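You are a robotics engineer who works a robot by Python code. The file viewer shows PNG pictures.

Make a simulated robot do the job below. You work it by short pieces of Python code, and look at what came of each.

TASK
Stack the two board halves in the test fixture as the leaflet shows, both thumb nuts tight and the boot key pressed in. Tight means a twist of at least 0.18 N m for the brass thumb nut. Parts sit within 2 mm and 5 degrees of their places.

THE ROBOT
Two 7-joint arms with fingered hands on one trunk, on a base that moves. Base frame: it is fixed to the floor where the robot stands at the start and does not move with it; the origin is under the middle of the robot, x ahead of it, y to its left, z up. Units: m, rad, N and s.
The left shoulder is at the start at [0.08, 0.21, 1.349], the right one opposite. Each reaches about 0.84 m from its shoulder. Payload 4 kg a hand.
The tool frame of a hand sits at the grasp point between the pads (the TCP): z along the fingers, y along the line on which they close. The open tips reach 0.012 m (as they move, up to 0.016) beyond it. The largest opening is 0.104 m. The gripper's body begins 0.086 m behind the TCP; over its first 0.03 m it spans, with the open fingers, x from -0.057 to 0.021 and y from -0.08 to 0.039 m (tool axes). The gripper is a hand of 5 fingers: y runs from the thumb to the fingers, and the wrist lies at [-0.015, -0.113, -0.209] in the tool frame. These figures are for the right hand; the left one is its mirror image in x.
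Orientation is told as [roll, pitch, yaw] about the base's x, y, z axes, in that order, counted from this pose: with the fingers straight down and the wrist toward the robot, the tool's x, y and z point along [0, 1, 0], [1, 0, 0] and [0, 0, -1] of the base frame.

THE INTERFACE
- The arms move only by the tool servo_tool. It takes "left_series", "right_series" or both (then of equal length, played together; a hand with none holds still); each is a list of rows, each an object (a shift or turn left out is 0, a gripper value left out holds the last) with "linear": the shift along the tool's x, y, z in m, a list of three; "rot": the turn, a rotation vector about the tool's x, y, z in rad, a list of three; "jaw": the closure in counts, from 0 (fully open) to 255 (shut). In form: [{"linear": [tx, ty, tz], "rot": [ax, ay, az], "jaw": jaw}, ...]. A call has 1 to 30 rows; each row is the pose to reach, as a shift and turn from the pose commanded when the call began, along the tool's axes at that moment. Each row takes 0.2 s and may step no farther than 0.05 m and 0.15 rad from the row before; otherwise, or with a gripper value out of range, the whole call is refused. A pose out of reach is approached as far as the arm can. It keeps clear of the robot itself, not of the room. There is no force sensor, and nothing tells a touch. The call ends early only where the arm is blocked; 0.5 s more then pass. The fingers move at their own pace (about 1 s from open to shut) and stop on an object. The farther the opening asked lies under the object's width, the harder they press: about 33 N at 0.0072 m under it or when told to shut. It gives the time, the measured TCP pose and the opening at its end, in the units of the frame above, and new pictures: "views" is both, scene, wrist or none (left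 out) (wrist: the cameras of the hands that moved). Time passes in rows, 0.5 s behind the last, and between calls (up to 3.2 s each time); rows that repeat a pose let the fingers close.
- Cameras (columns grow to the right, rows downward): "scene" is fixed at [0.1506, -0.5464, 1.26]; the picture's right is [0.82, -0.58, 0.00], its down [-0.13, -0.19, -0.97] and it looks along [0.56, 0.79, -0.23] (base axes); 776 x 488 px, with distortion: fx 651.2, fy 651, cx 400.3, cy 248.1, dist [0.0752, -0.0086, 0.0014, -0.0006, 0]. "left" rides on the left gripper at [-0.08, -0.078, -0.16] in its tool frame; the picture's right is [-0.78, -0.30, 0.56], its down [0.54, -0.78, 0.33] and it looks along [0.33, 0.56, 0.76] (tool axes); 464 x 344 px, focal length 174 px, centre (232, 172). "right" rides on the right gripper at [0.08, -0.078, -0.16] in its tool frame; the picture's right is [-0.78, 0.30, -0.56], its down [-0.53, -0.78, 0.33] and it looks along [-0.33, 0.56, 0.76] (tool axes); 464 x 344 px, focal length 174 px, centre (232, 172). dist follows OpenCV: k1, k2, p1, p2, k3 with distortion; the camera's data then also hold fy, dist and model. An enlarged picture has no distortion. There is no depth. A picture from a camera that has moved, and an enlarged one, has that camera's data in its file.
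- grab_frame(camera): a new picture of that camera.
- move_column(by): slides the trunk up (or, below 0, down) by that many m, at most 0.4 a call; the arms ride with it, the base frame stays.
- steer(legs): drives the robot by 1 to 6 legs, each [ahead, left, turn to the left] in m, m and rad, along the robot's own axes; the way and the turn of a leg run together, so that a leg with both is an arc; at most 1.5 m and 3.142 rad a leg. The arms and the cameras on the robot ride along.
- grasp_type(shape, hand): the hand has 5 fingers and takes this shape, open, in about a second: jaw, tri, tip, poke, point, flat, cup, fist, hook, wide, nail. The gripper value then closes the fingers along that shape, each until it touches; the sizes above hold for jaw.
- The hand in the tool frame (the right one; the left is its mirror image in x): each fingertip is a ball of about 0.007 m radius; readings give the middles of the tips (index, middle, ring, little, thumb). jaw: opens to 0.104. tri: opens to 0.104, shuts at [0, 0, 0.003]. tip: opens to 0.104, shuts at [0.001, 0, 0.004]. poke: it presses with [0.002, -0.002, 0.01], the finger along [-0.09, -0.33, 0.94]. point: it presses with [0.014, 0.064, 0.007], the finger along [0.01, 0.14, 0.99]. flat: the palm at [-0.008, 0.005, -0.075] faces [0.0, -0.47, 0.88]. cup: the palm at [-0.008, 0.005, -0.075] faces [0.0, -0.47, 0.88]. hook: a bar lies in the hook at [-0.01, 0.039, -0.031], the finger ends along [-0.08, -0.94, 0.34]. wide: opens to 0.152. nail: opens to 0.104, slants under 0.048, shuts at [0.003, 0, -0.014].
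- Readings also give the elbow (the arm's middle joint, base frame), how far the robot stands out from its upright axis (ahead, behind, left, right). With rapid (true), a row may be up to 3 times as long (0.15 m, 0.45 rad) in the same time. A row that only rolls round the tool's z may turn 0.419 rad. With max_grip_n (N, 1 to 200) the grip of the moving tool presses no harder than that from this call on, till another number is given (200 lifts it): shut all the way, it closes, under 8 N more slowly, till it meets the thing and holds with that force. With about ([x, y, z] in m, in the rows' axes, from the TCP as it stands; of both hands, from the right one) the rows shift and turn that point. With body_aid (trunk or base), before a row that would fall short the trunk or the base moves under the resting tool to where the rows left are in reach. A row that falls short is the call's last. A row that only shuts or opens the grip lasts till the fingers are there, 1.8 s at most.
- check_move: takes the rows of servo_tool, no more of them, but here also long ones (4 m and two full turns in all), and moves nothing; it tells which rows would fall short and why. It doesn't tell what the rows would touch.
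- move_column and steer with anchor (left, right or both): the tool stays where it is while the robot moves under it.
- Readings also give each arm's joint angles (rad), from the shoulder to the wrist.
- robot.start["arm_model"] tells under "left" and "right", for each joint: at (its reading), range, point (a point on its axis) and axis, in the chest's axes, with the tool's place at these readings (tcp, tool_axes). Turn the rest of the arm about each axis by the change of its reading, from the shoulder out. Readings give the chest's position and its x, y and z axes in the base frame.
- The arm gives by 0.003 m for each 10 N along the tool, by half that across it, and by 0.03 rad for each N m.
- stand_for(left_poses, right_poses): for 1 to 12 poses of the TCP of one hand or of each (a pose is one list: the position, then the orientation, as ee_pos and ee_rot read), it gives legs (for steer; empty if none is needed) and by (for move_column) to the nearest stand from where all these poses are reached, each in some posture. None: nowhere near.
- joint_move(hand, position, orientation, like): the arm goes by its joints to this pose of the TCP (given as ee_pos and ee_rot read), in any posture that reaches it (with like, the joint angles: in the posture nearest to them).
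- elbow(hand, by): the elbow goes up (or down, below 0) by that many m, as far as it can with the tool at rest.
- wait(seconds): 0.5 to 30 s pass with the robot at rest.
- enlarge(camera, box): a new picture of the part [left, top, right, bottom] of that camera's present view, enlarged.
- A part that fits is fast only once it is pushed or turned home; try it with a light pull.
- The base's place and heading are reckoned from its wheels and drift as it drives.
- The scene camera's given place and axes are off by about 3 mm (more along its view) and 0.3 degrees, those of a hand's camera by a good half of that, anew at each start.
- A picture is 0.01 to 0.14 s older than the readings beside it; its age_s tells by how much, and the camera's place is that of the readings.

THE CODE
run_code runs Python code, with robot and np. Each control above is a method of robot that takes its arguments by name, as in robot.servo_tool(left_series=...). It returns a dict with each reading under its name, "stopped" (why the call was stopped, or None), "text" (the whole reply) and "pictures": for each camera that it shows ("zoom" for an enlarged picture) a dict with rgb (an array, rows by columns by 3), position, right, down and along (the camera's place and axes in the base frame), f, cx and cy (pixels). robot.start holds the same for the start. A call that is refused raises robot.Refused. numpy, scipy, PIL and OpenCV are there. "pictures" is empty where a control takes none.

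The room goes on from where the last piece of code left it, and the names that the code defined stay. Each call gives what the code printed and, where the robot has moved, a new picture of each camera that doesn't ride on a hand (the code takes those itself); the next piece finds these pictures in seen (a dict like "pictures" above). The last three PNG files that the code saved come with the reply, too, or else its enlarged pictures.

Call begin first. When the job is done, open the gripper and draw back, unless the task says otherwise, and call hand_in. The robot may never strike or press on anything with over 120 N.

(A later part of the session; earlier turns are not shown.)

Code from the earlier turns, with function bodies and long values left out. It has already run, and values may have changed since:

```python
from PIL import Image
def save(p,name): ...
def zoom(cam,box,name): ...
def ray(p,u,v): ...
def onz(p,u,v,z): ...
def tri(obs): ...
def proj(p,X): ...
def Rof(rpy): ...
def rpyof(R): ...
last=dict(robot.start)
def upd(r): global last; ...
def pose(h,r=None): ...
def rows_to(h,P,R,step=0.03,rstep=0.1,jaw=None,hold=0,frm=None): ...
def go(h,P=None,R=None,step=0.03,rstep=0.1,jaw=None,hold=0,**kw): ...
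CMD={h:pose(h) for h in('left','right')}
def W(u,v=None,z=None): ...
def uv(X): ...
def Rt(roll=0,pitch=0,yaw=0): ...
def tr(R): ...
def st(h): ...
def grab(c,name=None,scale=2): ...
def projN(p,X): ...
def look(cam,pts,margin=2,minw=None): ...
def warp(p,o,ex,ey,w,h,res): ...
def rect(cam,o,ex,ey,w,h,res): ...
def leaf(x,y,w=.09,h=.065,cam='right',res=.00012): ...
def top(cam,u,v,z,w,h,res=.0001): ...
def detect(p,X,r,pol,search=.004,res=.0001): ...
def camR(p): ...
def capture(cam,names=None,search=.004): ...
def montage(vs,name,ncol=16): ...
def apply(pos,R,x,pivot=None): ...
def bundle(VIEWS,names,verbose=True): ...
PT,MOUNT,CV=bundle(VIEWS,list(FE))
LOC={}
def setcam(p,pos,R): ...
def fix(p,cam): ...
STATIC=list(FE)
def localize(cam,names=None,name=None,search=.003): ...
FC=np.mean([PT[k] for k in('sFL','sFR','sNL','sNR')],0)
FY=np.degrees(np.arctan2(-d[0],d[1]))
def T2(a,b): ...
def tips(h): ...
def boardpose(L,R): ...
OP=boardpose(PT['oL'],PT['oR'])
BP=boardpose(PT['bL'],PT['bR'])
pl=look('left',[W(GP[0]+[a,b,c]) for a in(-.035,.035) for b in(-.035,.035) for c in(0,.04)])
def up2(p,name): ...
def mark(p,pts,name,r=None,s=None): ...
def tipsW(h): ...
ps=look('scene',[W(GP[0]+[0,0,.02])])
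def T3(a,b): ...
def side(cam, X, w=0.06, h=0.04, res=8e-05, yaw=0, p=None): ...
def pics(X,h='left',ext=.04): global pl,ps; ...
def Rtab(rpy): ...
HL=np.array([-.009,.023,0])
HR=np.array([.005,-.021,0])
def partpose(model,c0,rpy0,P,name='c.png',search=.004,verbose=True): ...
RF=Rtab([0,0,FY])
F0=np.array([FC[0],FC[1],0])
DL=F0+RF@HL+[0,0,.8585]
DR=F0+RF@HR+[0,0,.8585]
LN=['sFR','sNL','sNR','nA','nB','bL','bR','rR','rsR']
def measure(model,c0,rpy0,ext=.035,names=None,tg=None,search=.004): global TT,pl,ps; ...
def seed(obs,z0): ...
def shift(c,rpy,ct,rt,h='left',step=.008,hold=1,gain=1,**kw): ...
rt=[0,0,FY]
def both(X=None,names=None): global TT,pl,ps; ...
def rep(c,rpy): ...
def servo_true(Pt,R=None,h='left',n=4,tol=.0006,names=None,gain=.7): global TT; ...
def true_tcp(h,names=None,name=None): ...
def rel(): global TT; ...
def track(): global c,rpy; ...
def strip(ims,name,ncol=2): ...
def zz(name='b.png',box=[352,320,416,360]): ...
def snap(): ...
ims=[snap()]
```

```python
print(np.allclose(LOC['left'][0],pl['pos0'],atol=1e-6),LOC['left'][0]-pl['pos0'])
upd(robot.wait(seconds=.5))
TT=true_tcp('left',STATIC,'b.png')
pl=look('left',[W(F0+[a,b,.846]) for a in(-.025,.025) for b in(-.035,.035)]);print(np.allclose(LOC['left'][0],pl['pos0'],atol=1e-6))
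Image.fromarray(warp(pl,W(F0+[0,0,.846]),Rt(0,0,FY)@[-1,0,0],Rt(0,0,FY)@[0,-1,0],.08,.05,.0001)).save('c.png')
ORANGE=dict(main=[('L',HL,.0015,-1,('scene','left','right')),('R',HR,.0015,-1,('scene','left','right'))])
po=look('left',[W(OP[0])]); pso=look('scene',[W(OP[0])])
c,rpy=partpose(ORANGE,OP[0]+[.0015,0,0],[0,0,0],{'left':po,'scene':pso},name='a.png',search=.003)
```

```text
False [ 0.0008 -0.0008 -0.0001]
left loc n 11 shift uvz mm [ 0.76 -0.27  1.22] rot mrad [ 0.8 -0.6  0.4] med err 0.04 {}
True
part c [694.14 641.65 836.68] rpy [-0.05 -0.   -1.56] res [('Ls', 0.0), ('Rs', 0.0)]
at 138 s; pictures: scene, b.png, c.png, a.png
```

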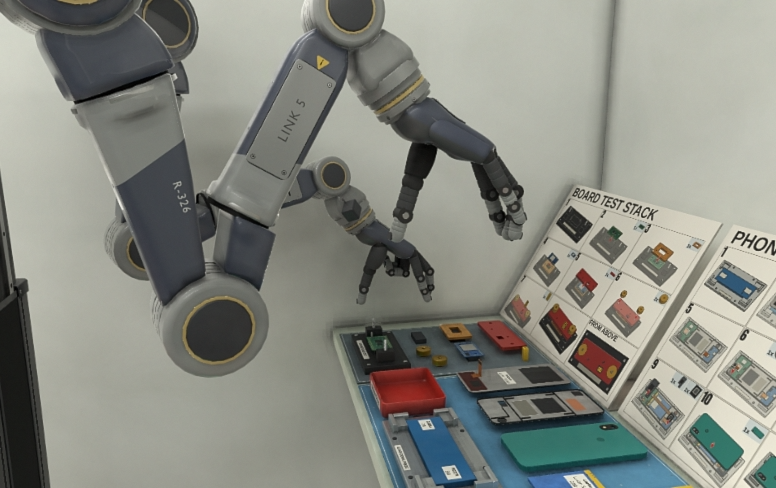

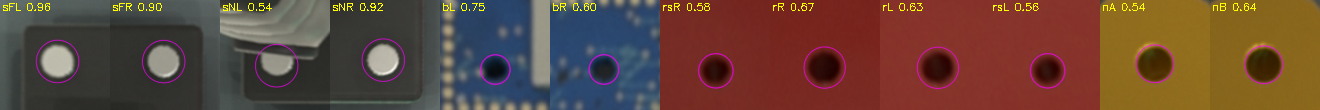

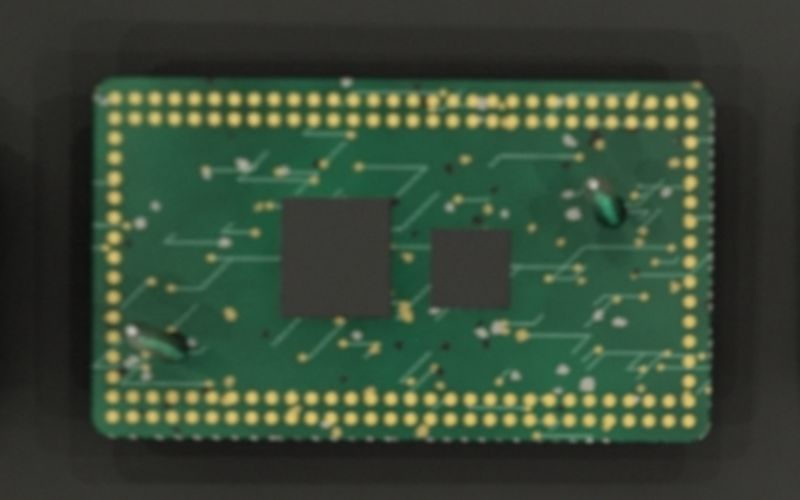

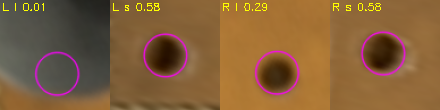

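```python
def upd(r):
    global last
    last=r
    for k in('left','right'): LOC.pop(k,None)
    if r.get('stopped'): print('STOPPED:',r['stopped'])
    return r
def fix(p,cam):
    if 'pos0' not in p: p['pos0']=np.array(p['position']);p['R0']=camR(p)
    p['cam']=cam
    if cam in LOC: setcam(p,*LOC[cam][2:])
    else: setcam(p,*apply(p['pos0'],p['R0'],MOUNT[cam]))
    return p
pl=look('left',[W(F0+[a,b,.846]) for a in(-.025,.025) for b in(-.035,.035)])
Image.fromarray(warp(pl,W(F0+[0,0,.846]),Rt(0,0,FY)@[-1,0,0],Rt(0,0,FY)@[0,-1,0],.08,.05,.0001)).save('c.png')
GM=dict(main=[('p',np.array([a,b,0])/1000,.0007,1,('left',)) for a,b in[(16,-29),(-16,-29),(16,29),(-16,29),(0,-29),(0,29)]])
c,rpy=partpose(GM,F0+[0,0,.846],[0,0,FY],{'left':pl},name='a.png')
```

```text
part c [541.51 587.14 846.12] rpy [-0.59 -0.36 -0.66] res [('pl', 0.06), ('pl', 0.03), ('pl', 0.03), ('pl', 0.03), ('pl', 0.02), ('pl', 0.03)]
at 140 s; pictures: c.png, a.png
```

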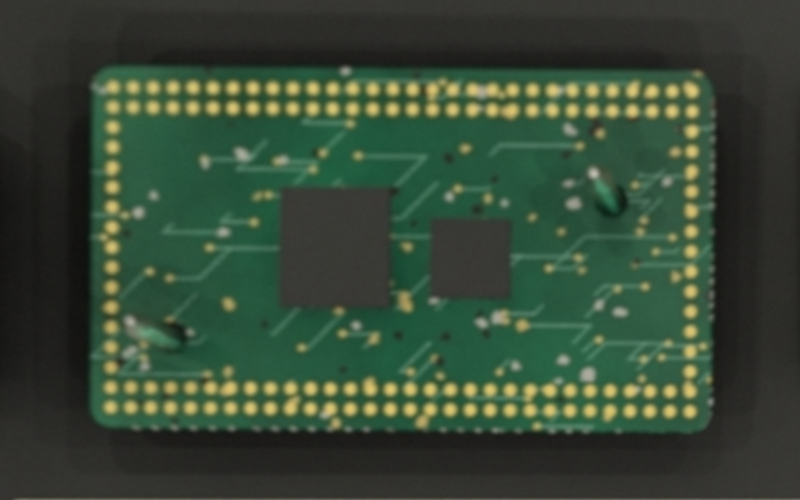

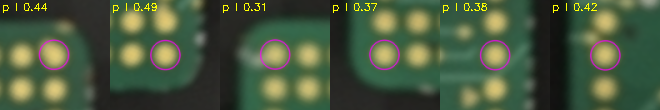

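```python
OFF=np.array([.0009,-.0012,.0006])
def goT(P,R=None,**kw): return go('left',W(np.array(P)-OFF),R,**kw)
OC=np.array([.69414,.64165,.8365]);OY=-1.56
goT([OC[0]+.0005,OC[1]+.001,.88],Rt(0,0,OY),jaw=120,hold=2)
goT([OC[0]+.0005,OC[1]+.001,.85],step=.01)
goT([OC[0]+.0005,OC[1]+.001,.8388],step=.004,hold=1)
LO=['sFL','sFR','bL','bR','nA','nB','rR','rsR','rsL']
def both(X=None,names=None,ext=.035):
    global pl,ps,TT
    TT=true_tcp('left',names or LN)
    Y=F0+[0,0,.855] if X is None else np.array(X)
    pl=look('left',[W(Y+[a,b,0]) for a in(-.025,.025) for b in(-ext,.025)]); up2(pl,'a.png')
    if X is None: ps=zz()
    else: ps=look('scene',[W(Y)],minw=70); save(ps,'b.png')
    print('tcp true',(uv(TT[0])*1000).round(2),tr(TT[1]).round(2),'cmd',(uv(CMD['left'][0])*1000).round(2),'gap',last['left_finger_gap'])
both(OC,LO)
```

```text
left loc n 5 shift uvz mm [ 0.82  0.29 -0.23] rot mrad [-0.   0.4  0.1] med err 0.01 {}
tcp true [694.32 642.11 839.25] [ 0.07 -0.11 -1.43] cmd [693.74 643.85 838.2 ] gap 0.0546
at 146 s; pictures: scene, a.png, b.png
```

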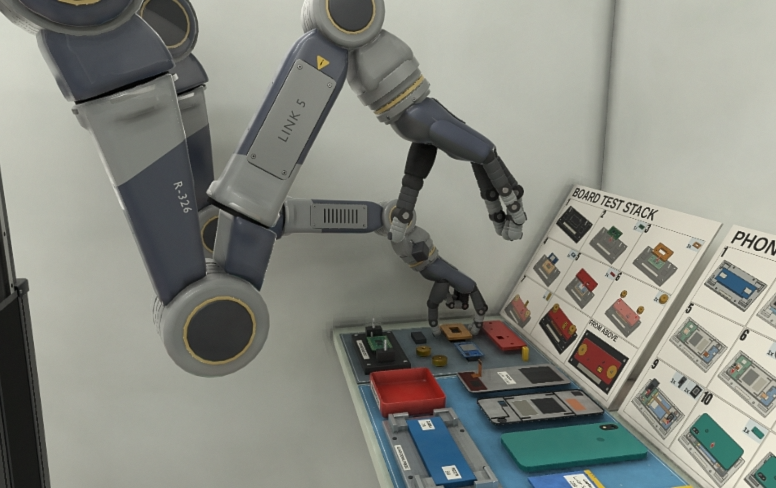

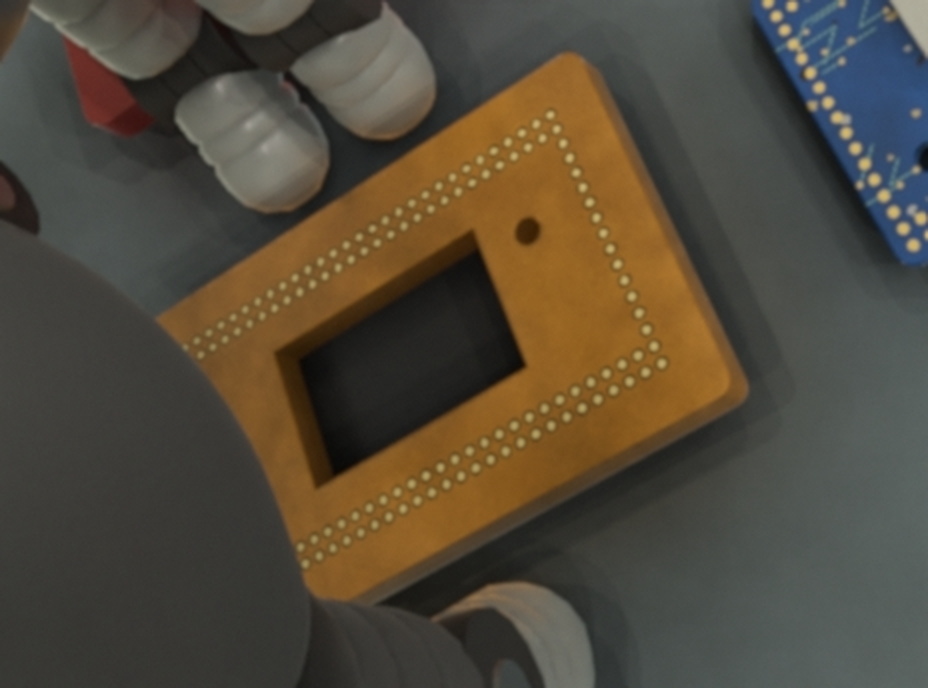

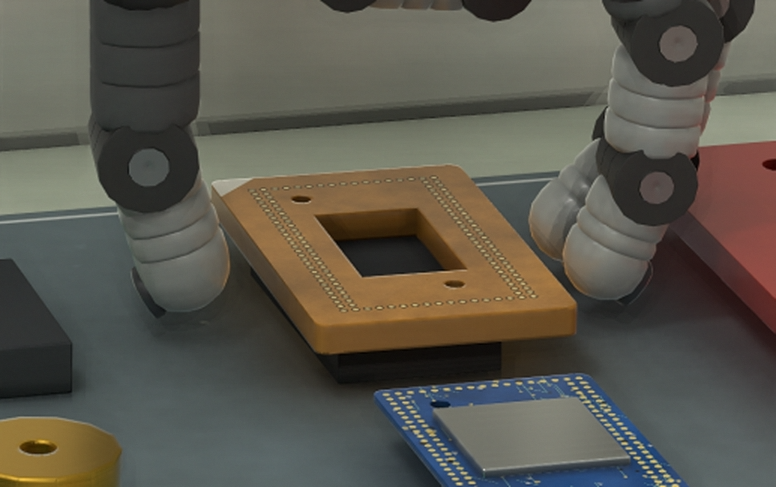

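```python
go('left',jaw=255,max_grip_n=6); upd(robot.wait(seconds=.5)); print(last['left_finger_gap'])
go('left',CMD['left'][0]+[0,0,.012],step=.004); save(look('scene',[W(OC)],minw=70),'c.png')
goT([OC[0],OC[1],.895],step=.008)
goT([FC[0]+.0005,FC[1]+.001,.895],Rt(0,0,FY),step=.015)
goT([FC[0]+.0005,FC[1]+.001,.875],step=.008,hold=1)
both(F0+[0,0,.872])
```

```text
0.0386
left loc n 8 shift uvz mm [ 1.13 -0.16 -0.32] rot mrad [-0.3 -0.9  1.1] med err 0.03 {}
tcp true [541.6  588.42 876.01] [ 0.11 -0.24 -0.37] cmd [541.06 589.48 874.4 ] gap 0.0397
at 154 s; pictures: scene, c.png, a.png, b.png
```

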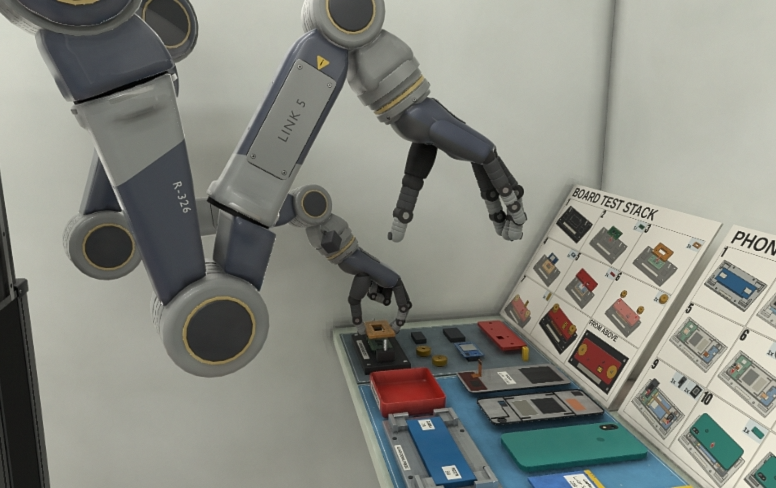

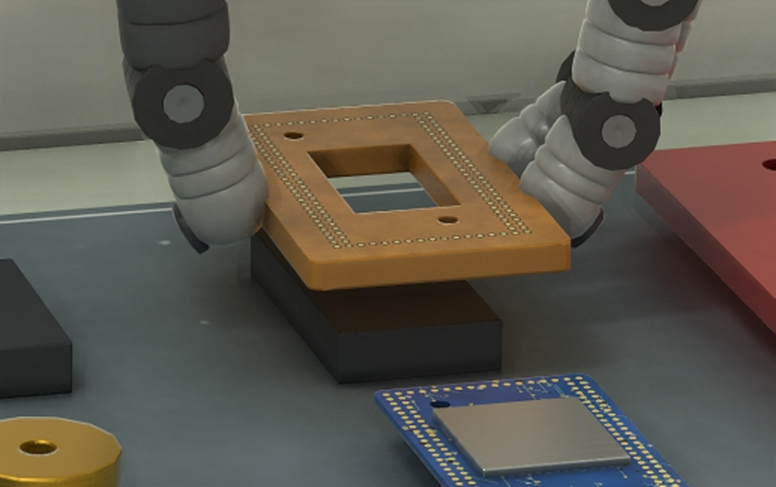

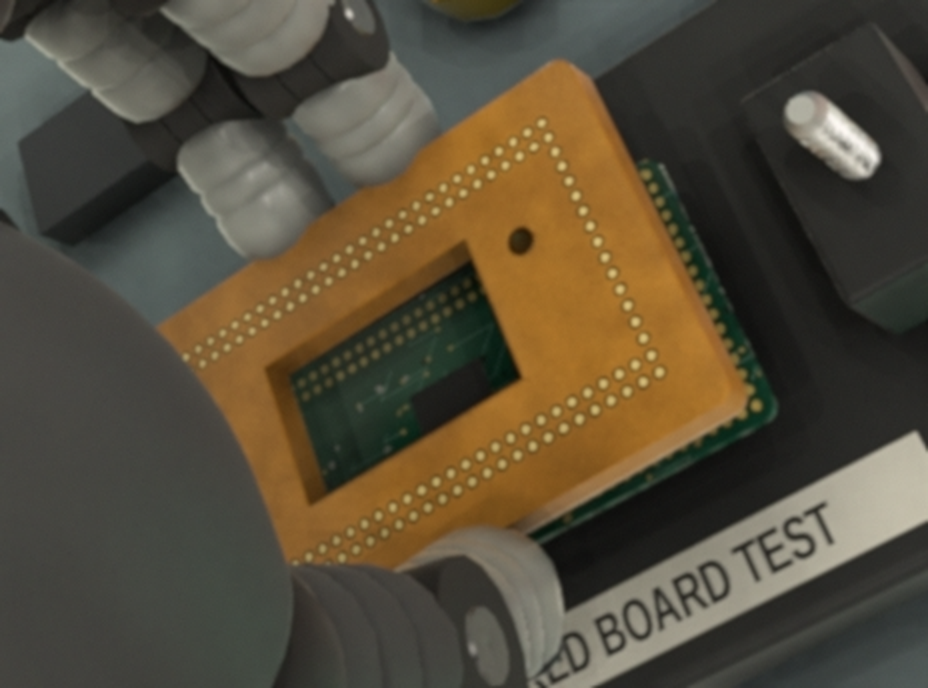

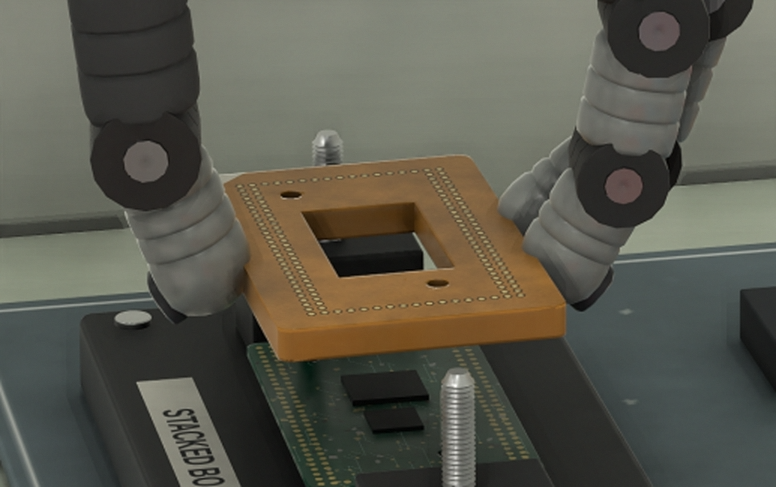

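```python
c,rpy=seed([(pl,(520,240),HR),(pl,(542,123),[.016,-.029,0]),(pl,(659,372),[-.016,-.029,0]),(ps,(291,194.5),HL),(ps,(438,283),HR)],np.r_[541,587,873,0,0,0])
ORANGE=dict(main=[('L',HL,.0015,-1,('scene',)),('R',HR,.0015,-1,('scene','left'))],
  fine=[('p',np.array([a,b,0])/1000,.0006,1,('left',)) for a,b in[(16,-29),(-16,-29),(0,-29),(16,-21),(-16,-21),(16,15),(16,5),(-16,5)]])
c,rpy=partpose(ORANGE,c,rpy,{'left':pl,'scene':ps},search=.0015); rep(c,rpy)
```

```text
[539.67 587.82 873.2   -0.06   0.2    0.73] [0.03 0.08 0.07 0.05 0.15]
part c [539.61 587.84 873.14] rpy [-0.03  0.03  0.69] res [('Ls', 0.02), ('Rl', 0.06), ('Rs', 0.14), ('pl', 0.01), ('pl', 0.01), ('pl', 0.02), ('pl', 0.02), ('pl', 0.02), ('pl', 0.02)]
[-2.19  0.43 14.63]
[-1.53  0.64 14.65]
at 154 s; pictures: c.png
```

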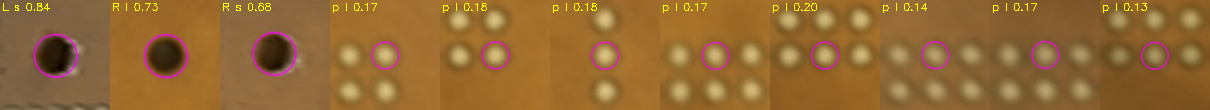

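```python
def measure(model,c0,rpy0,ext=.035,names=None,tg=None,search=.003):
    both(c0,names,ext)
    c,rpy=partpose(model,c0,rpy0,{'left':pl,'scene':ps},search=search)
    for (nm,x,*_),D in zip(model['main'],tg or(DL,DR)): print(nm,'hole-target mm',((c+Rtab(rpy)@x-D)*1000).round(2))
    return c,rpy
ct=F0+[0,0,.8648]; shift(c,rpy,ct,rt,step=.003)
c,rpy=measure(ORANGE,ct,rt)
```

```text
left loc n 9 shift uvz mm [1.37 0.44 0.84] rot mrad [-0.6  0.1 -0.1] med err 0.05 {'sNL': 0.28}
tcp true [543.25 586.81 866.14] [ 0.08 -0.17 -0.85] cmd [542.93 588.89 866.06] gap 0.0407
part c [540.78 586.39 864.73] rpy [-0.09  1.45 -1.11] res [('Ls', 0.2), ('Rl', 0.1), ('Rs', 0.4), ('pl', 0.13), ('pl', 0.03), ('pl', 0.03), ('pl', 0.06), ('pl', 0.1), ('pl', 0.09)]
L hole-target mm [-0.3  -0.74  6.42]
R hole-target mm [-1.02 -0.97  6.13]
at 155 s; pictures: scene, a.png, b.png, c.png
```

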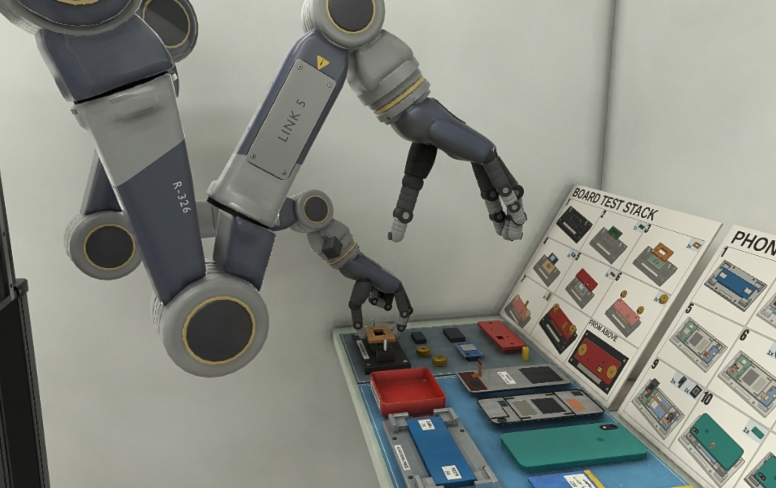

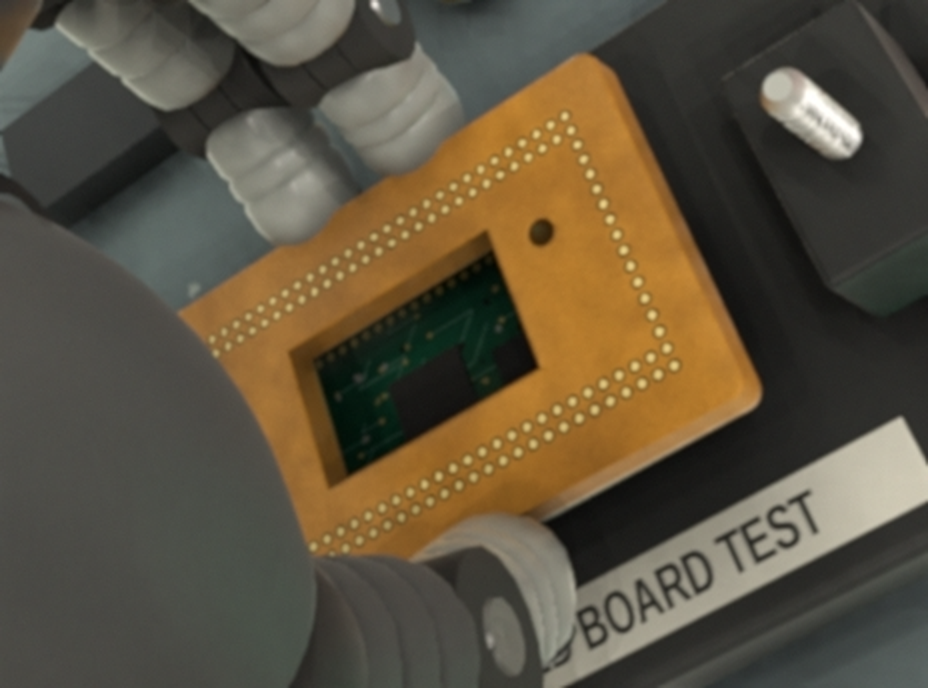

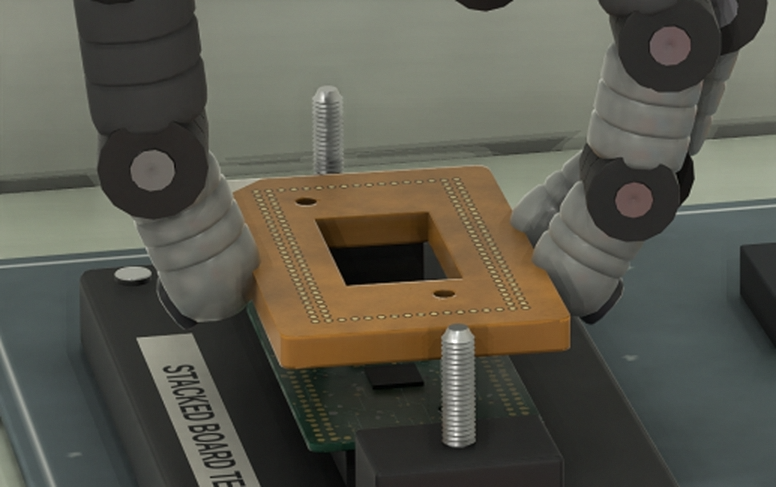

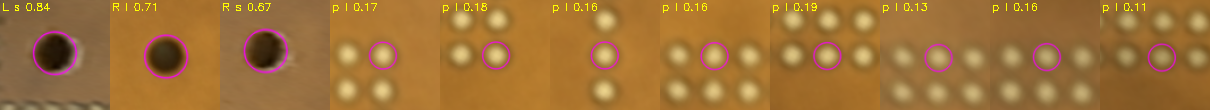

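```python
upd(robot.wait(seconds=.5))
c,rpy=measure(ORANGE,c,rpy,search=.002)
```

```text
left loc n 9 shift uvz mm [1.32 0.48 0.89] rot mrad [-0.9  0.1 -0.2] med err 0.04 {'sNL': 0.21}
tcp true [543.32 586.95 866.48] [ 0.08 -0.22 -0.83] cmd [542.93 588.89 866.06] gap 0.0405
part c [541.09 586.66 864.22] rpy [-0.26  0.74 -0.78] res [('Ls', 0.06), ('Rl', 0.08), ('Rs', 0.07), ('pl', 0.05), ('pl', 0.01), ('pl', 0.01), ('pl', 0.03), ('pl', 0.05), ('pl', 0.03)]
L hole-target mm [-0.12 -0.52  5.73]
R hole-target mm [-0.6  -0.66  5.75]
at 155 s; pictures: scene, a.png, b.png, c.png
```

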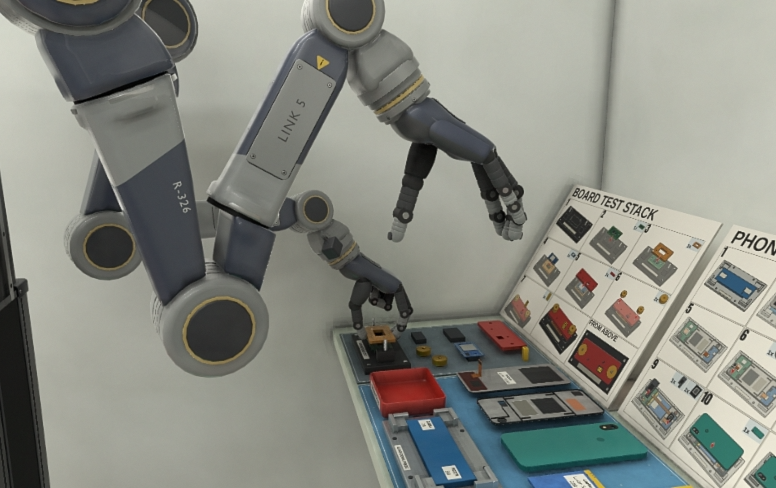

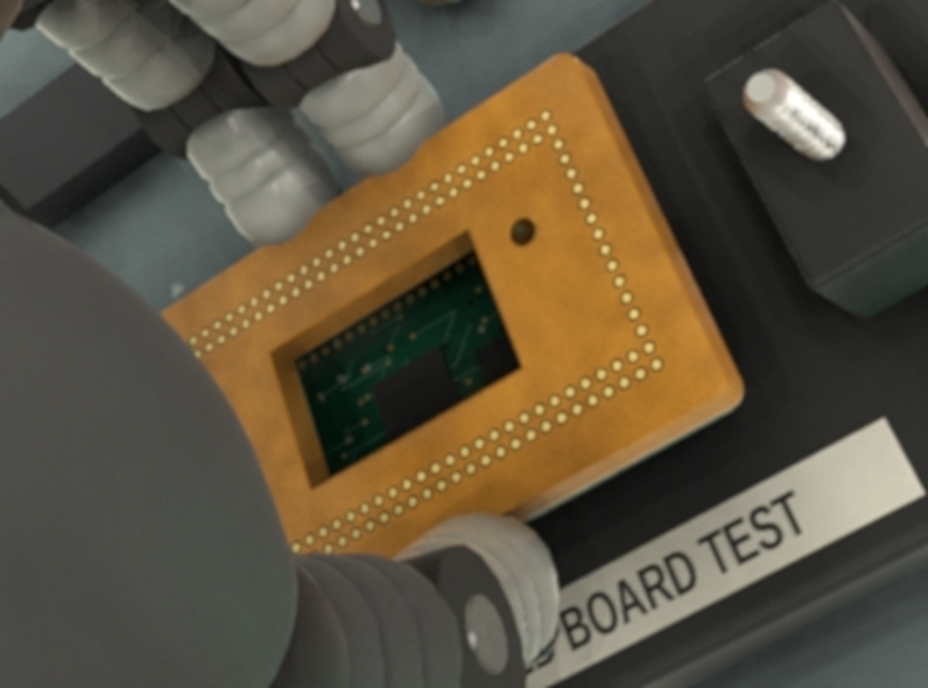

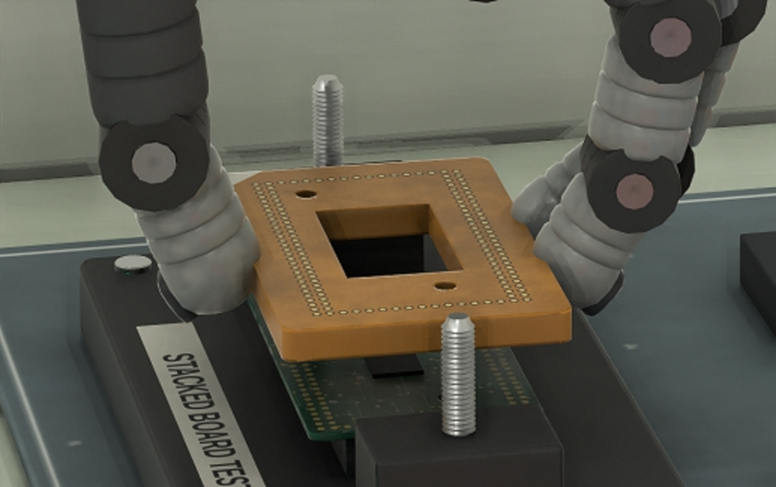

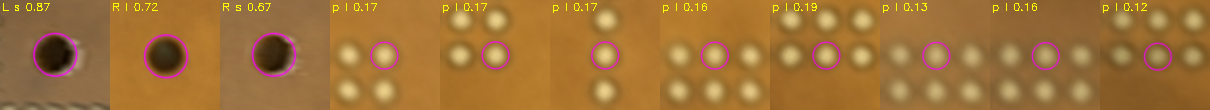

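```python
def settle(t=.6): upd(robot.wait(seconds=t))
ct=F0+[0,0,c[2]]; shift(c,rpy,ct,[-.1,.3,FY]); settle()
go('left',CMD['left'][0]+[0,0,-.003],step=.0006); settle()
c,rpy=measure(ORANGE,ct+[0,0,-.003],rt,search=.002)
```

```text
left loc n 9 shift uvz mm [-0.53  0.26  1.36] rot mrad [-0.2  0.3 -1.2] med err 0.03 {}
tcp true [544.57 588.02 864.65] [-0.1  -0.65 -0.31] cmd [543.26 589.52 863.08] gap 0.0397
part c [542.44 587.54 862.14] rpy [-2.96 -0.26  1.28] res [('Ls', 0.06), ('Rl', 0.08), ('Rs', 0.08), ('pl', 0.04), ('pl', 0.02), ('pl', 0.02), ('pl', 0.03), ('pl', 0.02), ('pl', 0.03)]
L hole-target mm [0.41 0.   2.42]
R hole-target mm [1.5  0.42 4.75]
at 158 s; pictures: scene, a.png, b.png, c.png
```

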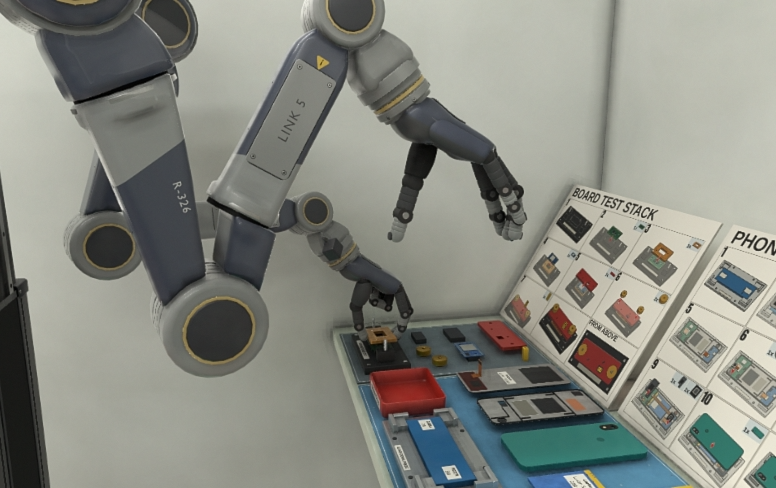

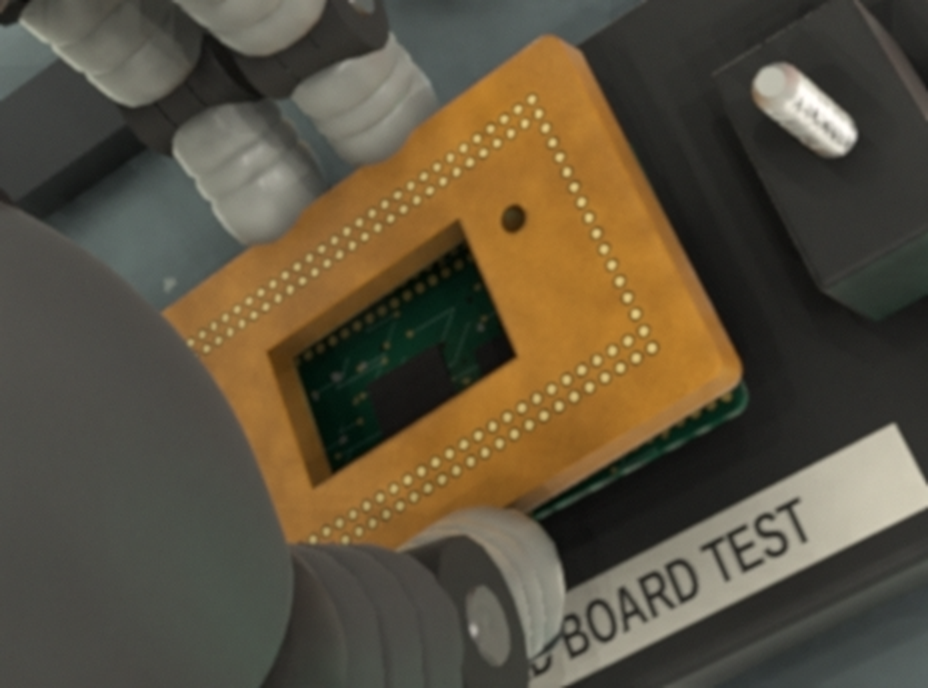

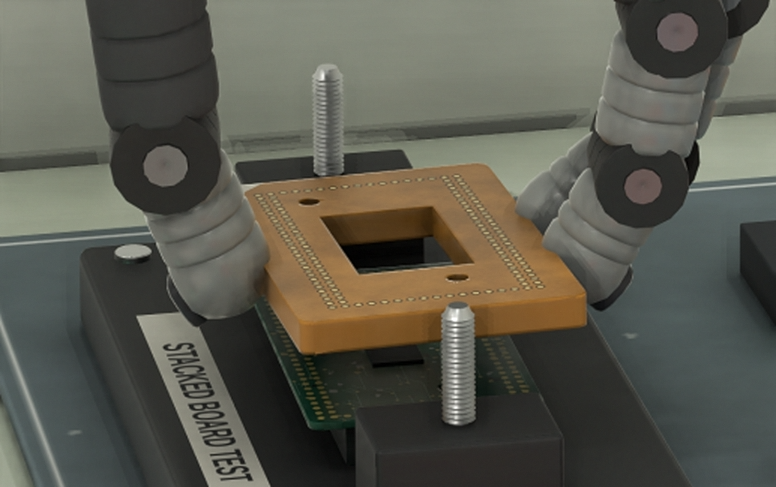

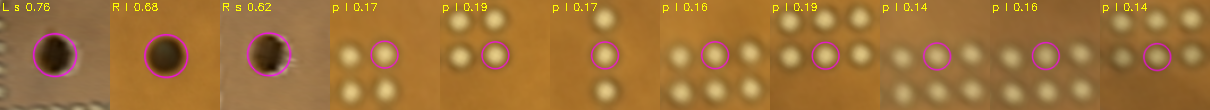

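```python
ct=F0+[0,0,.8622]; shift(c,rpy,ct,[-1.5,0,FY],step=.0004); settle()
c,rpy=measure(ORANGE,ct,[-1,0,FY],search=.003)
```

```text
left loc n 9 shift uvz mm [-0.38 -0.19  0.06] rot mrad [ 0.5  0.6 -0.2] med err 0.04 {}
tcp true [543.11 588.19 864.31] [ 1.33 -0.25 -1.71] cmd [542.34 589.2  863.18] gap 0.0392
part c [541.04 588.   861.63] rpy [ 0.61 -0.11 -0.86] res [('Ls', 0.04), ('Rl', 0.09), ('Rs', 0.05), ('pl', 0.03), ('pl', 0.02), ('pl', 0.02), ('pl', 0.03), ('pl', 0.03), ('pl', 0.03)]
L hole-target mm [-0.14  0.83  3.36]
R hole-target mm [-0.67  0.67  2.92]
at 160 s; pictures: scene, a.png, b.png, c.png
```

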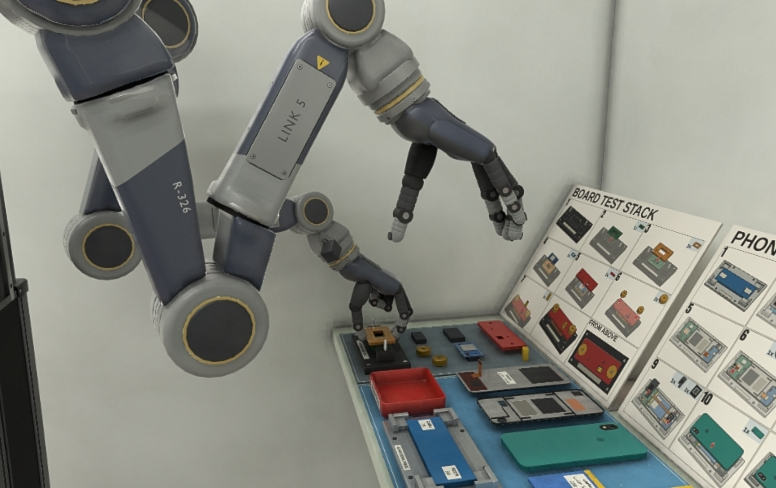

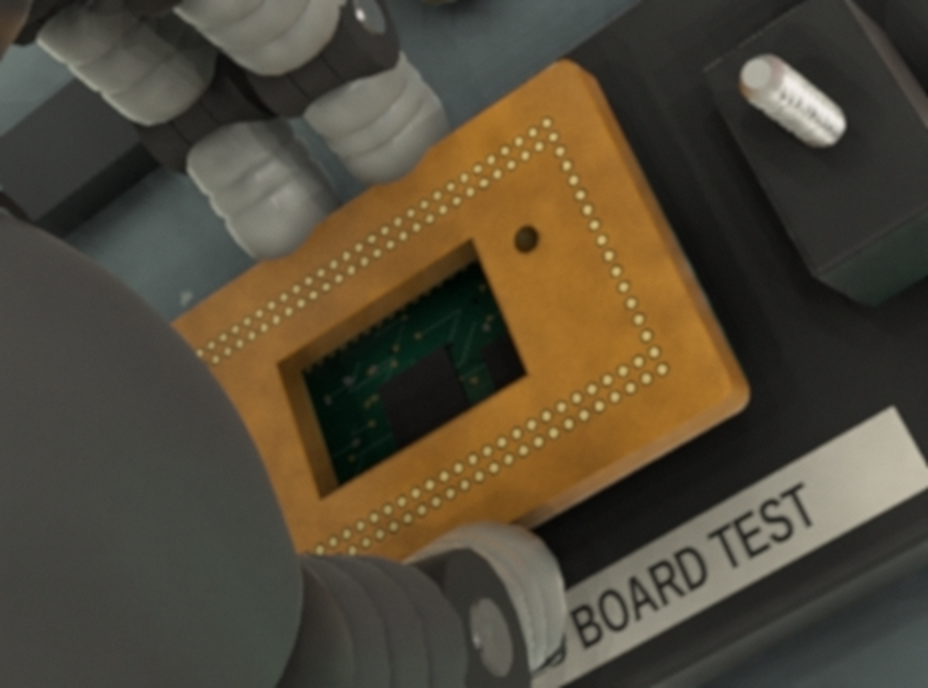

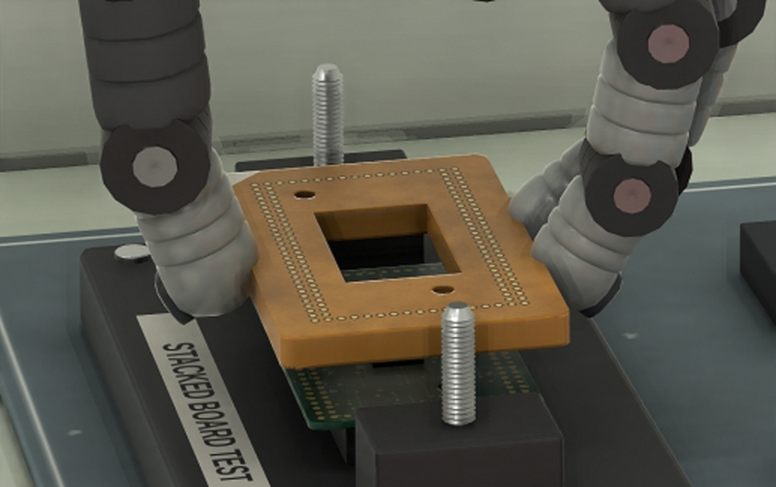

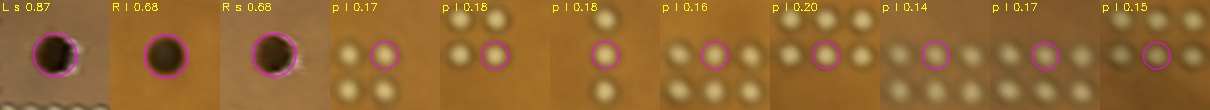

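```python
go('left',CMD['left'][0]+W(.0002,-.0006,-.001),step=.0004)
go('left',CMD['left'][0]+W(0,0,-.0025),step=.0005); settle()
c,rpy=measure(ORANGE,F0+[0,0,.8585],[0,0,FY],search=.003)
```

```text
left loc n 9 shift uvz mm [ 0.77 -0.93  0.38] rot mrad [ 0.   0.2 -0.2] med err 0.03 {}
tcp true [543.57 587.38 860.28] [ 1.35 -0.26 -1.72] cmd [542.54 588.6  859.68] gap 0.0392
part c [541.87 586.93 858.54] rpy [-1.72  1.59  0.1 ] res [('Ls', 0.05), ('Rs', 0.93), ('pl', 0.16), ('pl', 0.23), ('pl', 0.12), ('pl', 0.47)]
L hole-target mm [ 0.29 -0.4  -0.4 ]
R hole-target mm [ 0.53 -0.31  0.53]
at 162 s; pictures: scene, a.png, b.png, c.png
```

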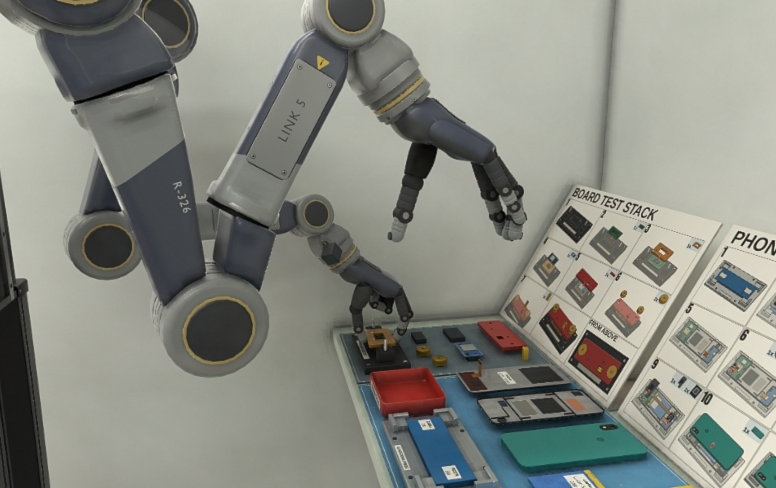

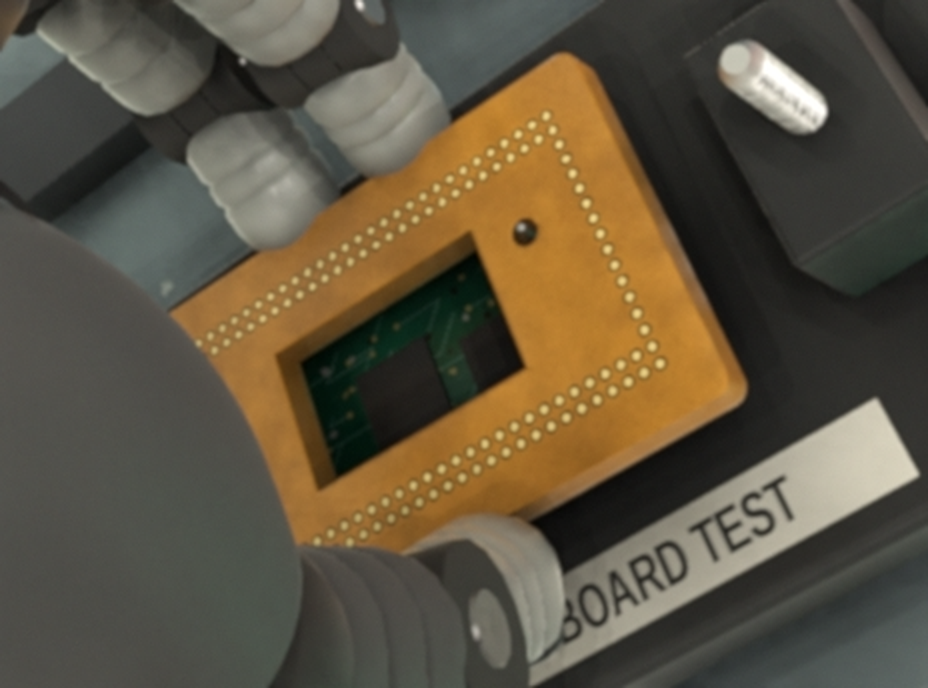

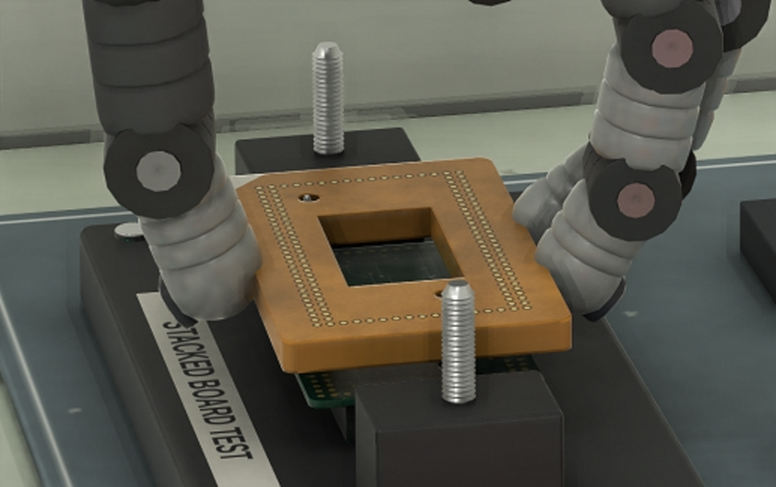

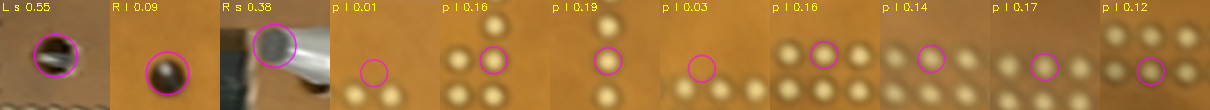

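```python
def snap(): return zz(None)['rgb'][70:400,100:600]
ims=[snap()]
for i in range(3):
    go('left',CMD['left'][0]+W(-.0001,0,-.002),step=.0005); ims.append(snap()); print(last['left_finger_gap'])
strip(ims,'c.png')
```

```text
0.0392
0.0394
0.0394
at 166 s; pictures: scene, c.png
```

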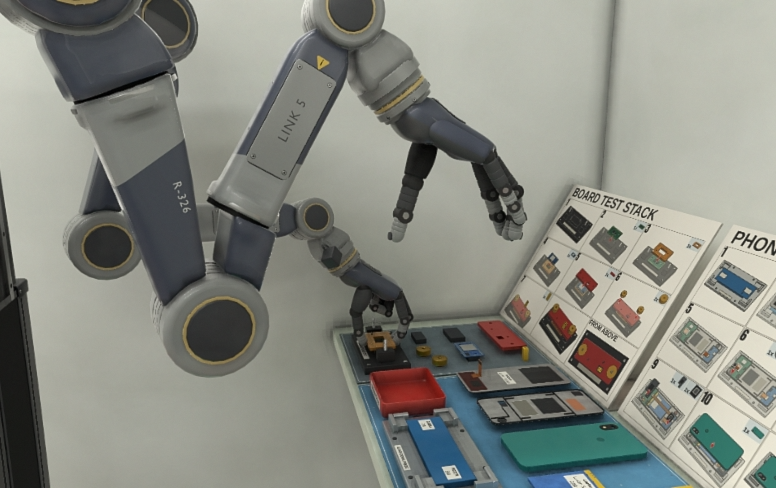

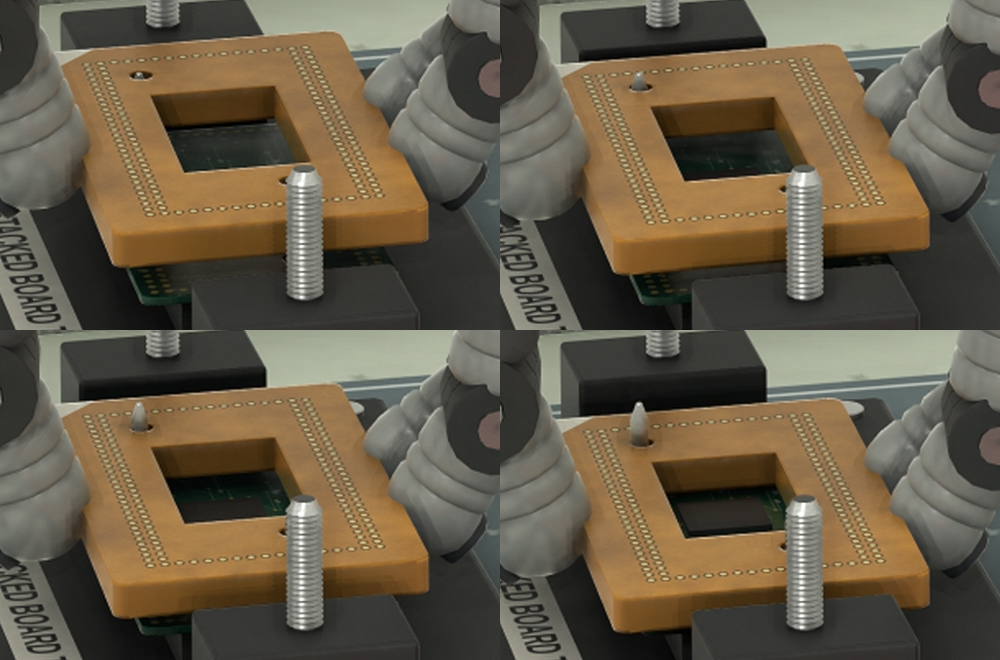

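```python
go('left',CMD['left'][0]+W(0,0,-.0012),step=.0004); settle()
go('left',jaw=115,hold=4)
go('left',CMD['left'][0]+W(0,0,.04),step=.008)
go('left',W(.575,.62,.915),Rt()); settle()
both(None,STATIC)
pl=look('left',[W(F0+[a,b,.851]) for a in(-.025,.025) for b in(-.035,.035)]); up2(pl,'a.png')
OM=dict(main=[('p',np.array([a,b,0])/1000,.0006,1,('left',)) for a,b in[(16,-29),(-16,-29),(16,29),(-16,29),(0,-29),(0,29)]])
c,rpy=partpose(OM,F0+[0,0,.8511],[0,0,FY],{'left':pl},name='c.png')
print([projN(ps,W(F0+RF@[a,b,0]+[0,0,.8511])).round(1) for a,b in[(-.016,.029),(.016,.029),(-.016,-.029),(.016,-.029)]])
```

```text
left loc n 12 shift uvz mm [ 0.15  0.08 -0.28] rot mrad [ 1.2 -0.  -1.2] med err 0.04 {}
tcp true [574.44 618.68 916.43] [0.09 0.08 0.08] cmd [575. 620. 915.] gap 0.0576
part c [541.47 587.43 850.69] rpy [-0.11  0.09 -1.02] res [('pl', 0.0), ('pl', 0.0), ('pl', 0.01), ('pl', 0.02), ('pl', 0.0), ('pl', 0.02)]
[array([184.4, 179.9]), array([402.4, 162.2]), array([255.2, 327.5]), array([483.8, 307.9])]
at 172 s; pictures: scene, b.png, a.png, c.png
```

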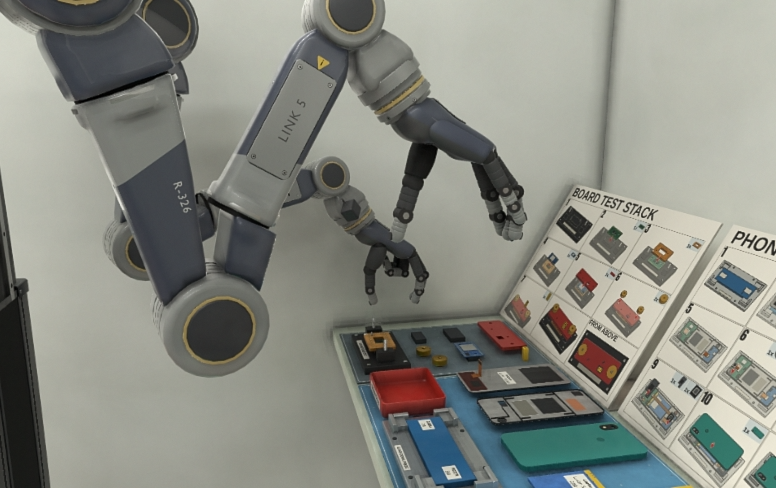

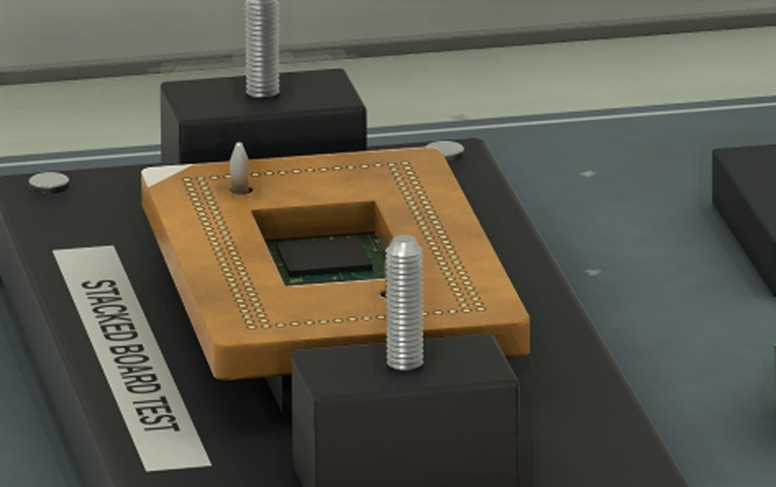

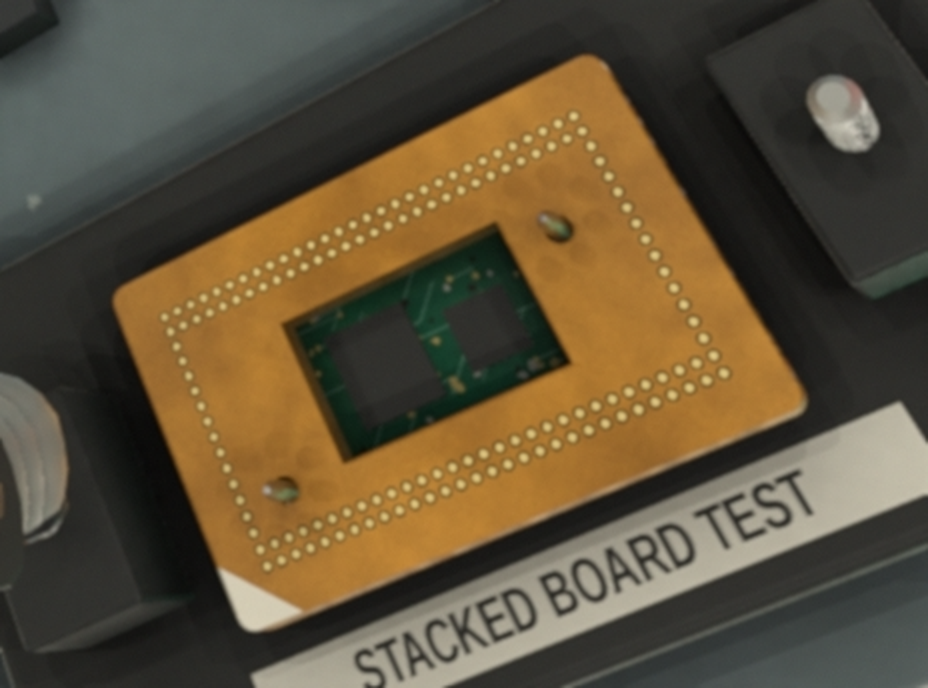

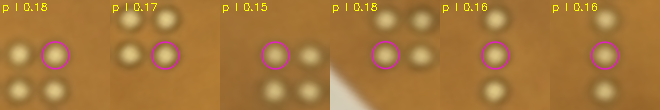

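```python
BC=BP[0].copy();BY=BP[1]
for k in('bL','bR'): STATIC.remove(k)
LN=['sFR','sNL','sNR','nA','nB','rR','rsR']
go('left',jaw=132,hold=2)
goT([BC[0]+.0012,BC[1]+.001,.90],Rt(0,-1.2,BY),step=.02)
goT([BC[0]+.0012,BC[1]+.001,.85],step=.01)
goT([BC[0]+.0012,BC[1]+.001,.8368],step=.003); settle()
both(BC,['sFL','sFR','nA','nB','rR','rsR','rsL','rL','bR'])
```

```text
left loc n 3 shift uvz mm [ 0.5  -0.47  0.17] rot mrad [0.2 0.9 0.2] med err 0.04 {'nB': 1.26}
tcp true [692.99 557.22 837.43] [-0.06 -1.14  0.01] cmd [692.4  558.81 836.2 ] gap 0.0497
at 178 s; pictures: scene, a.png, b.png
```

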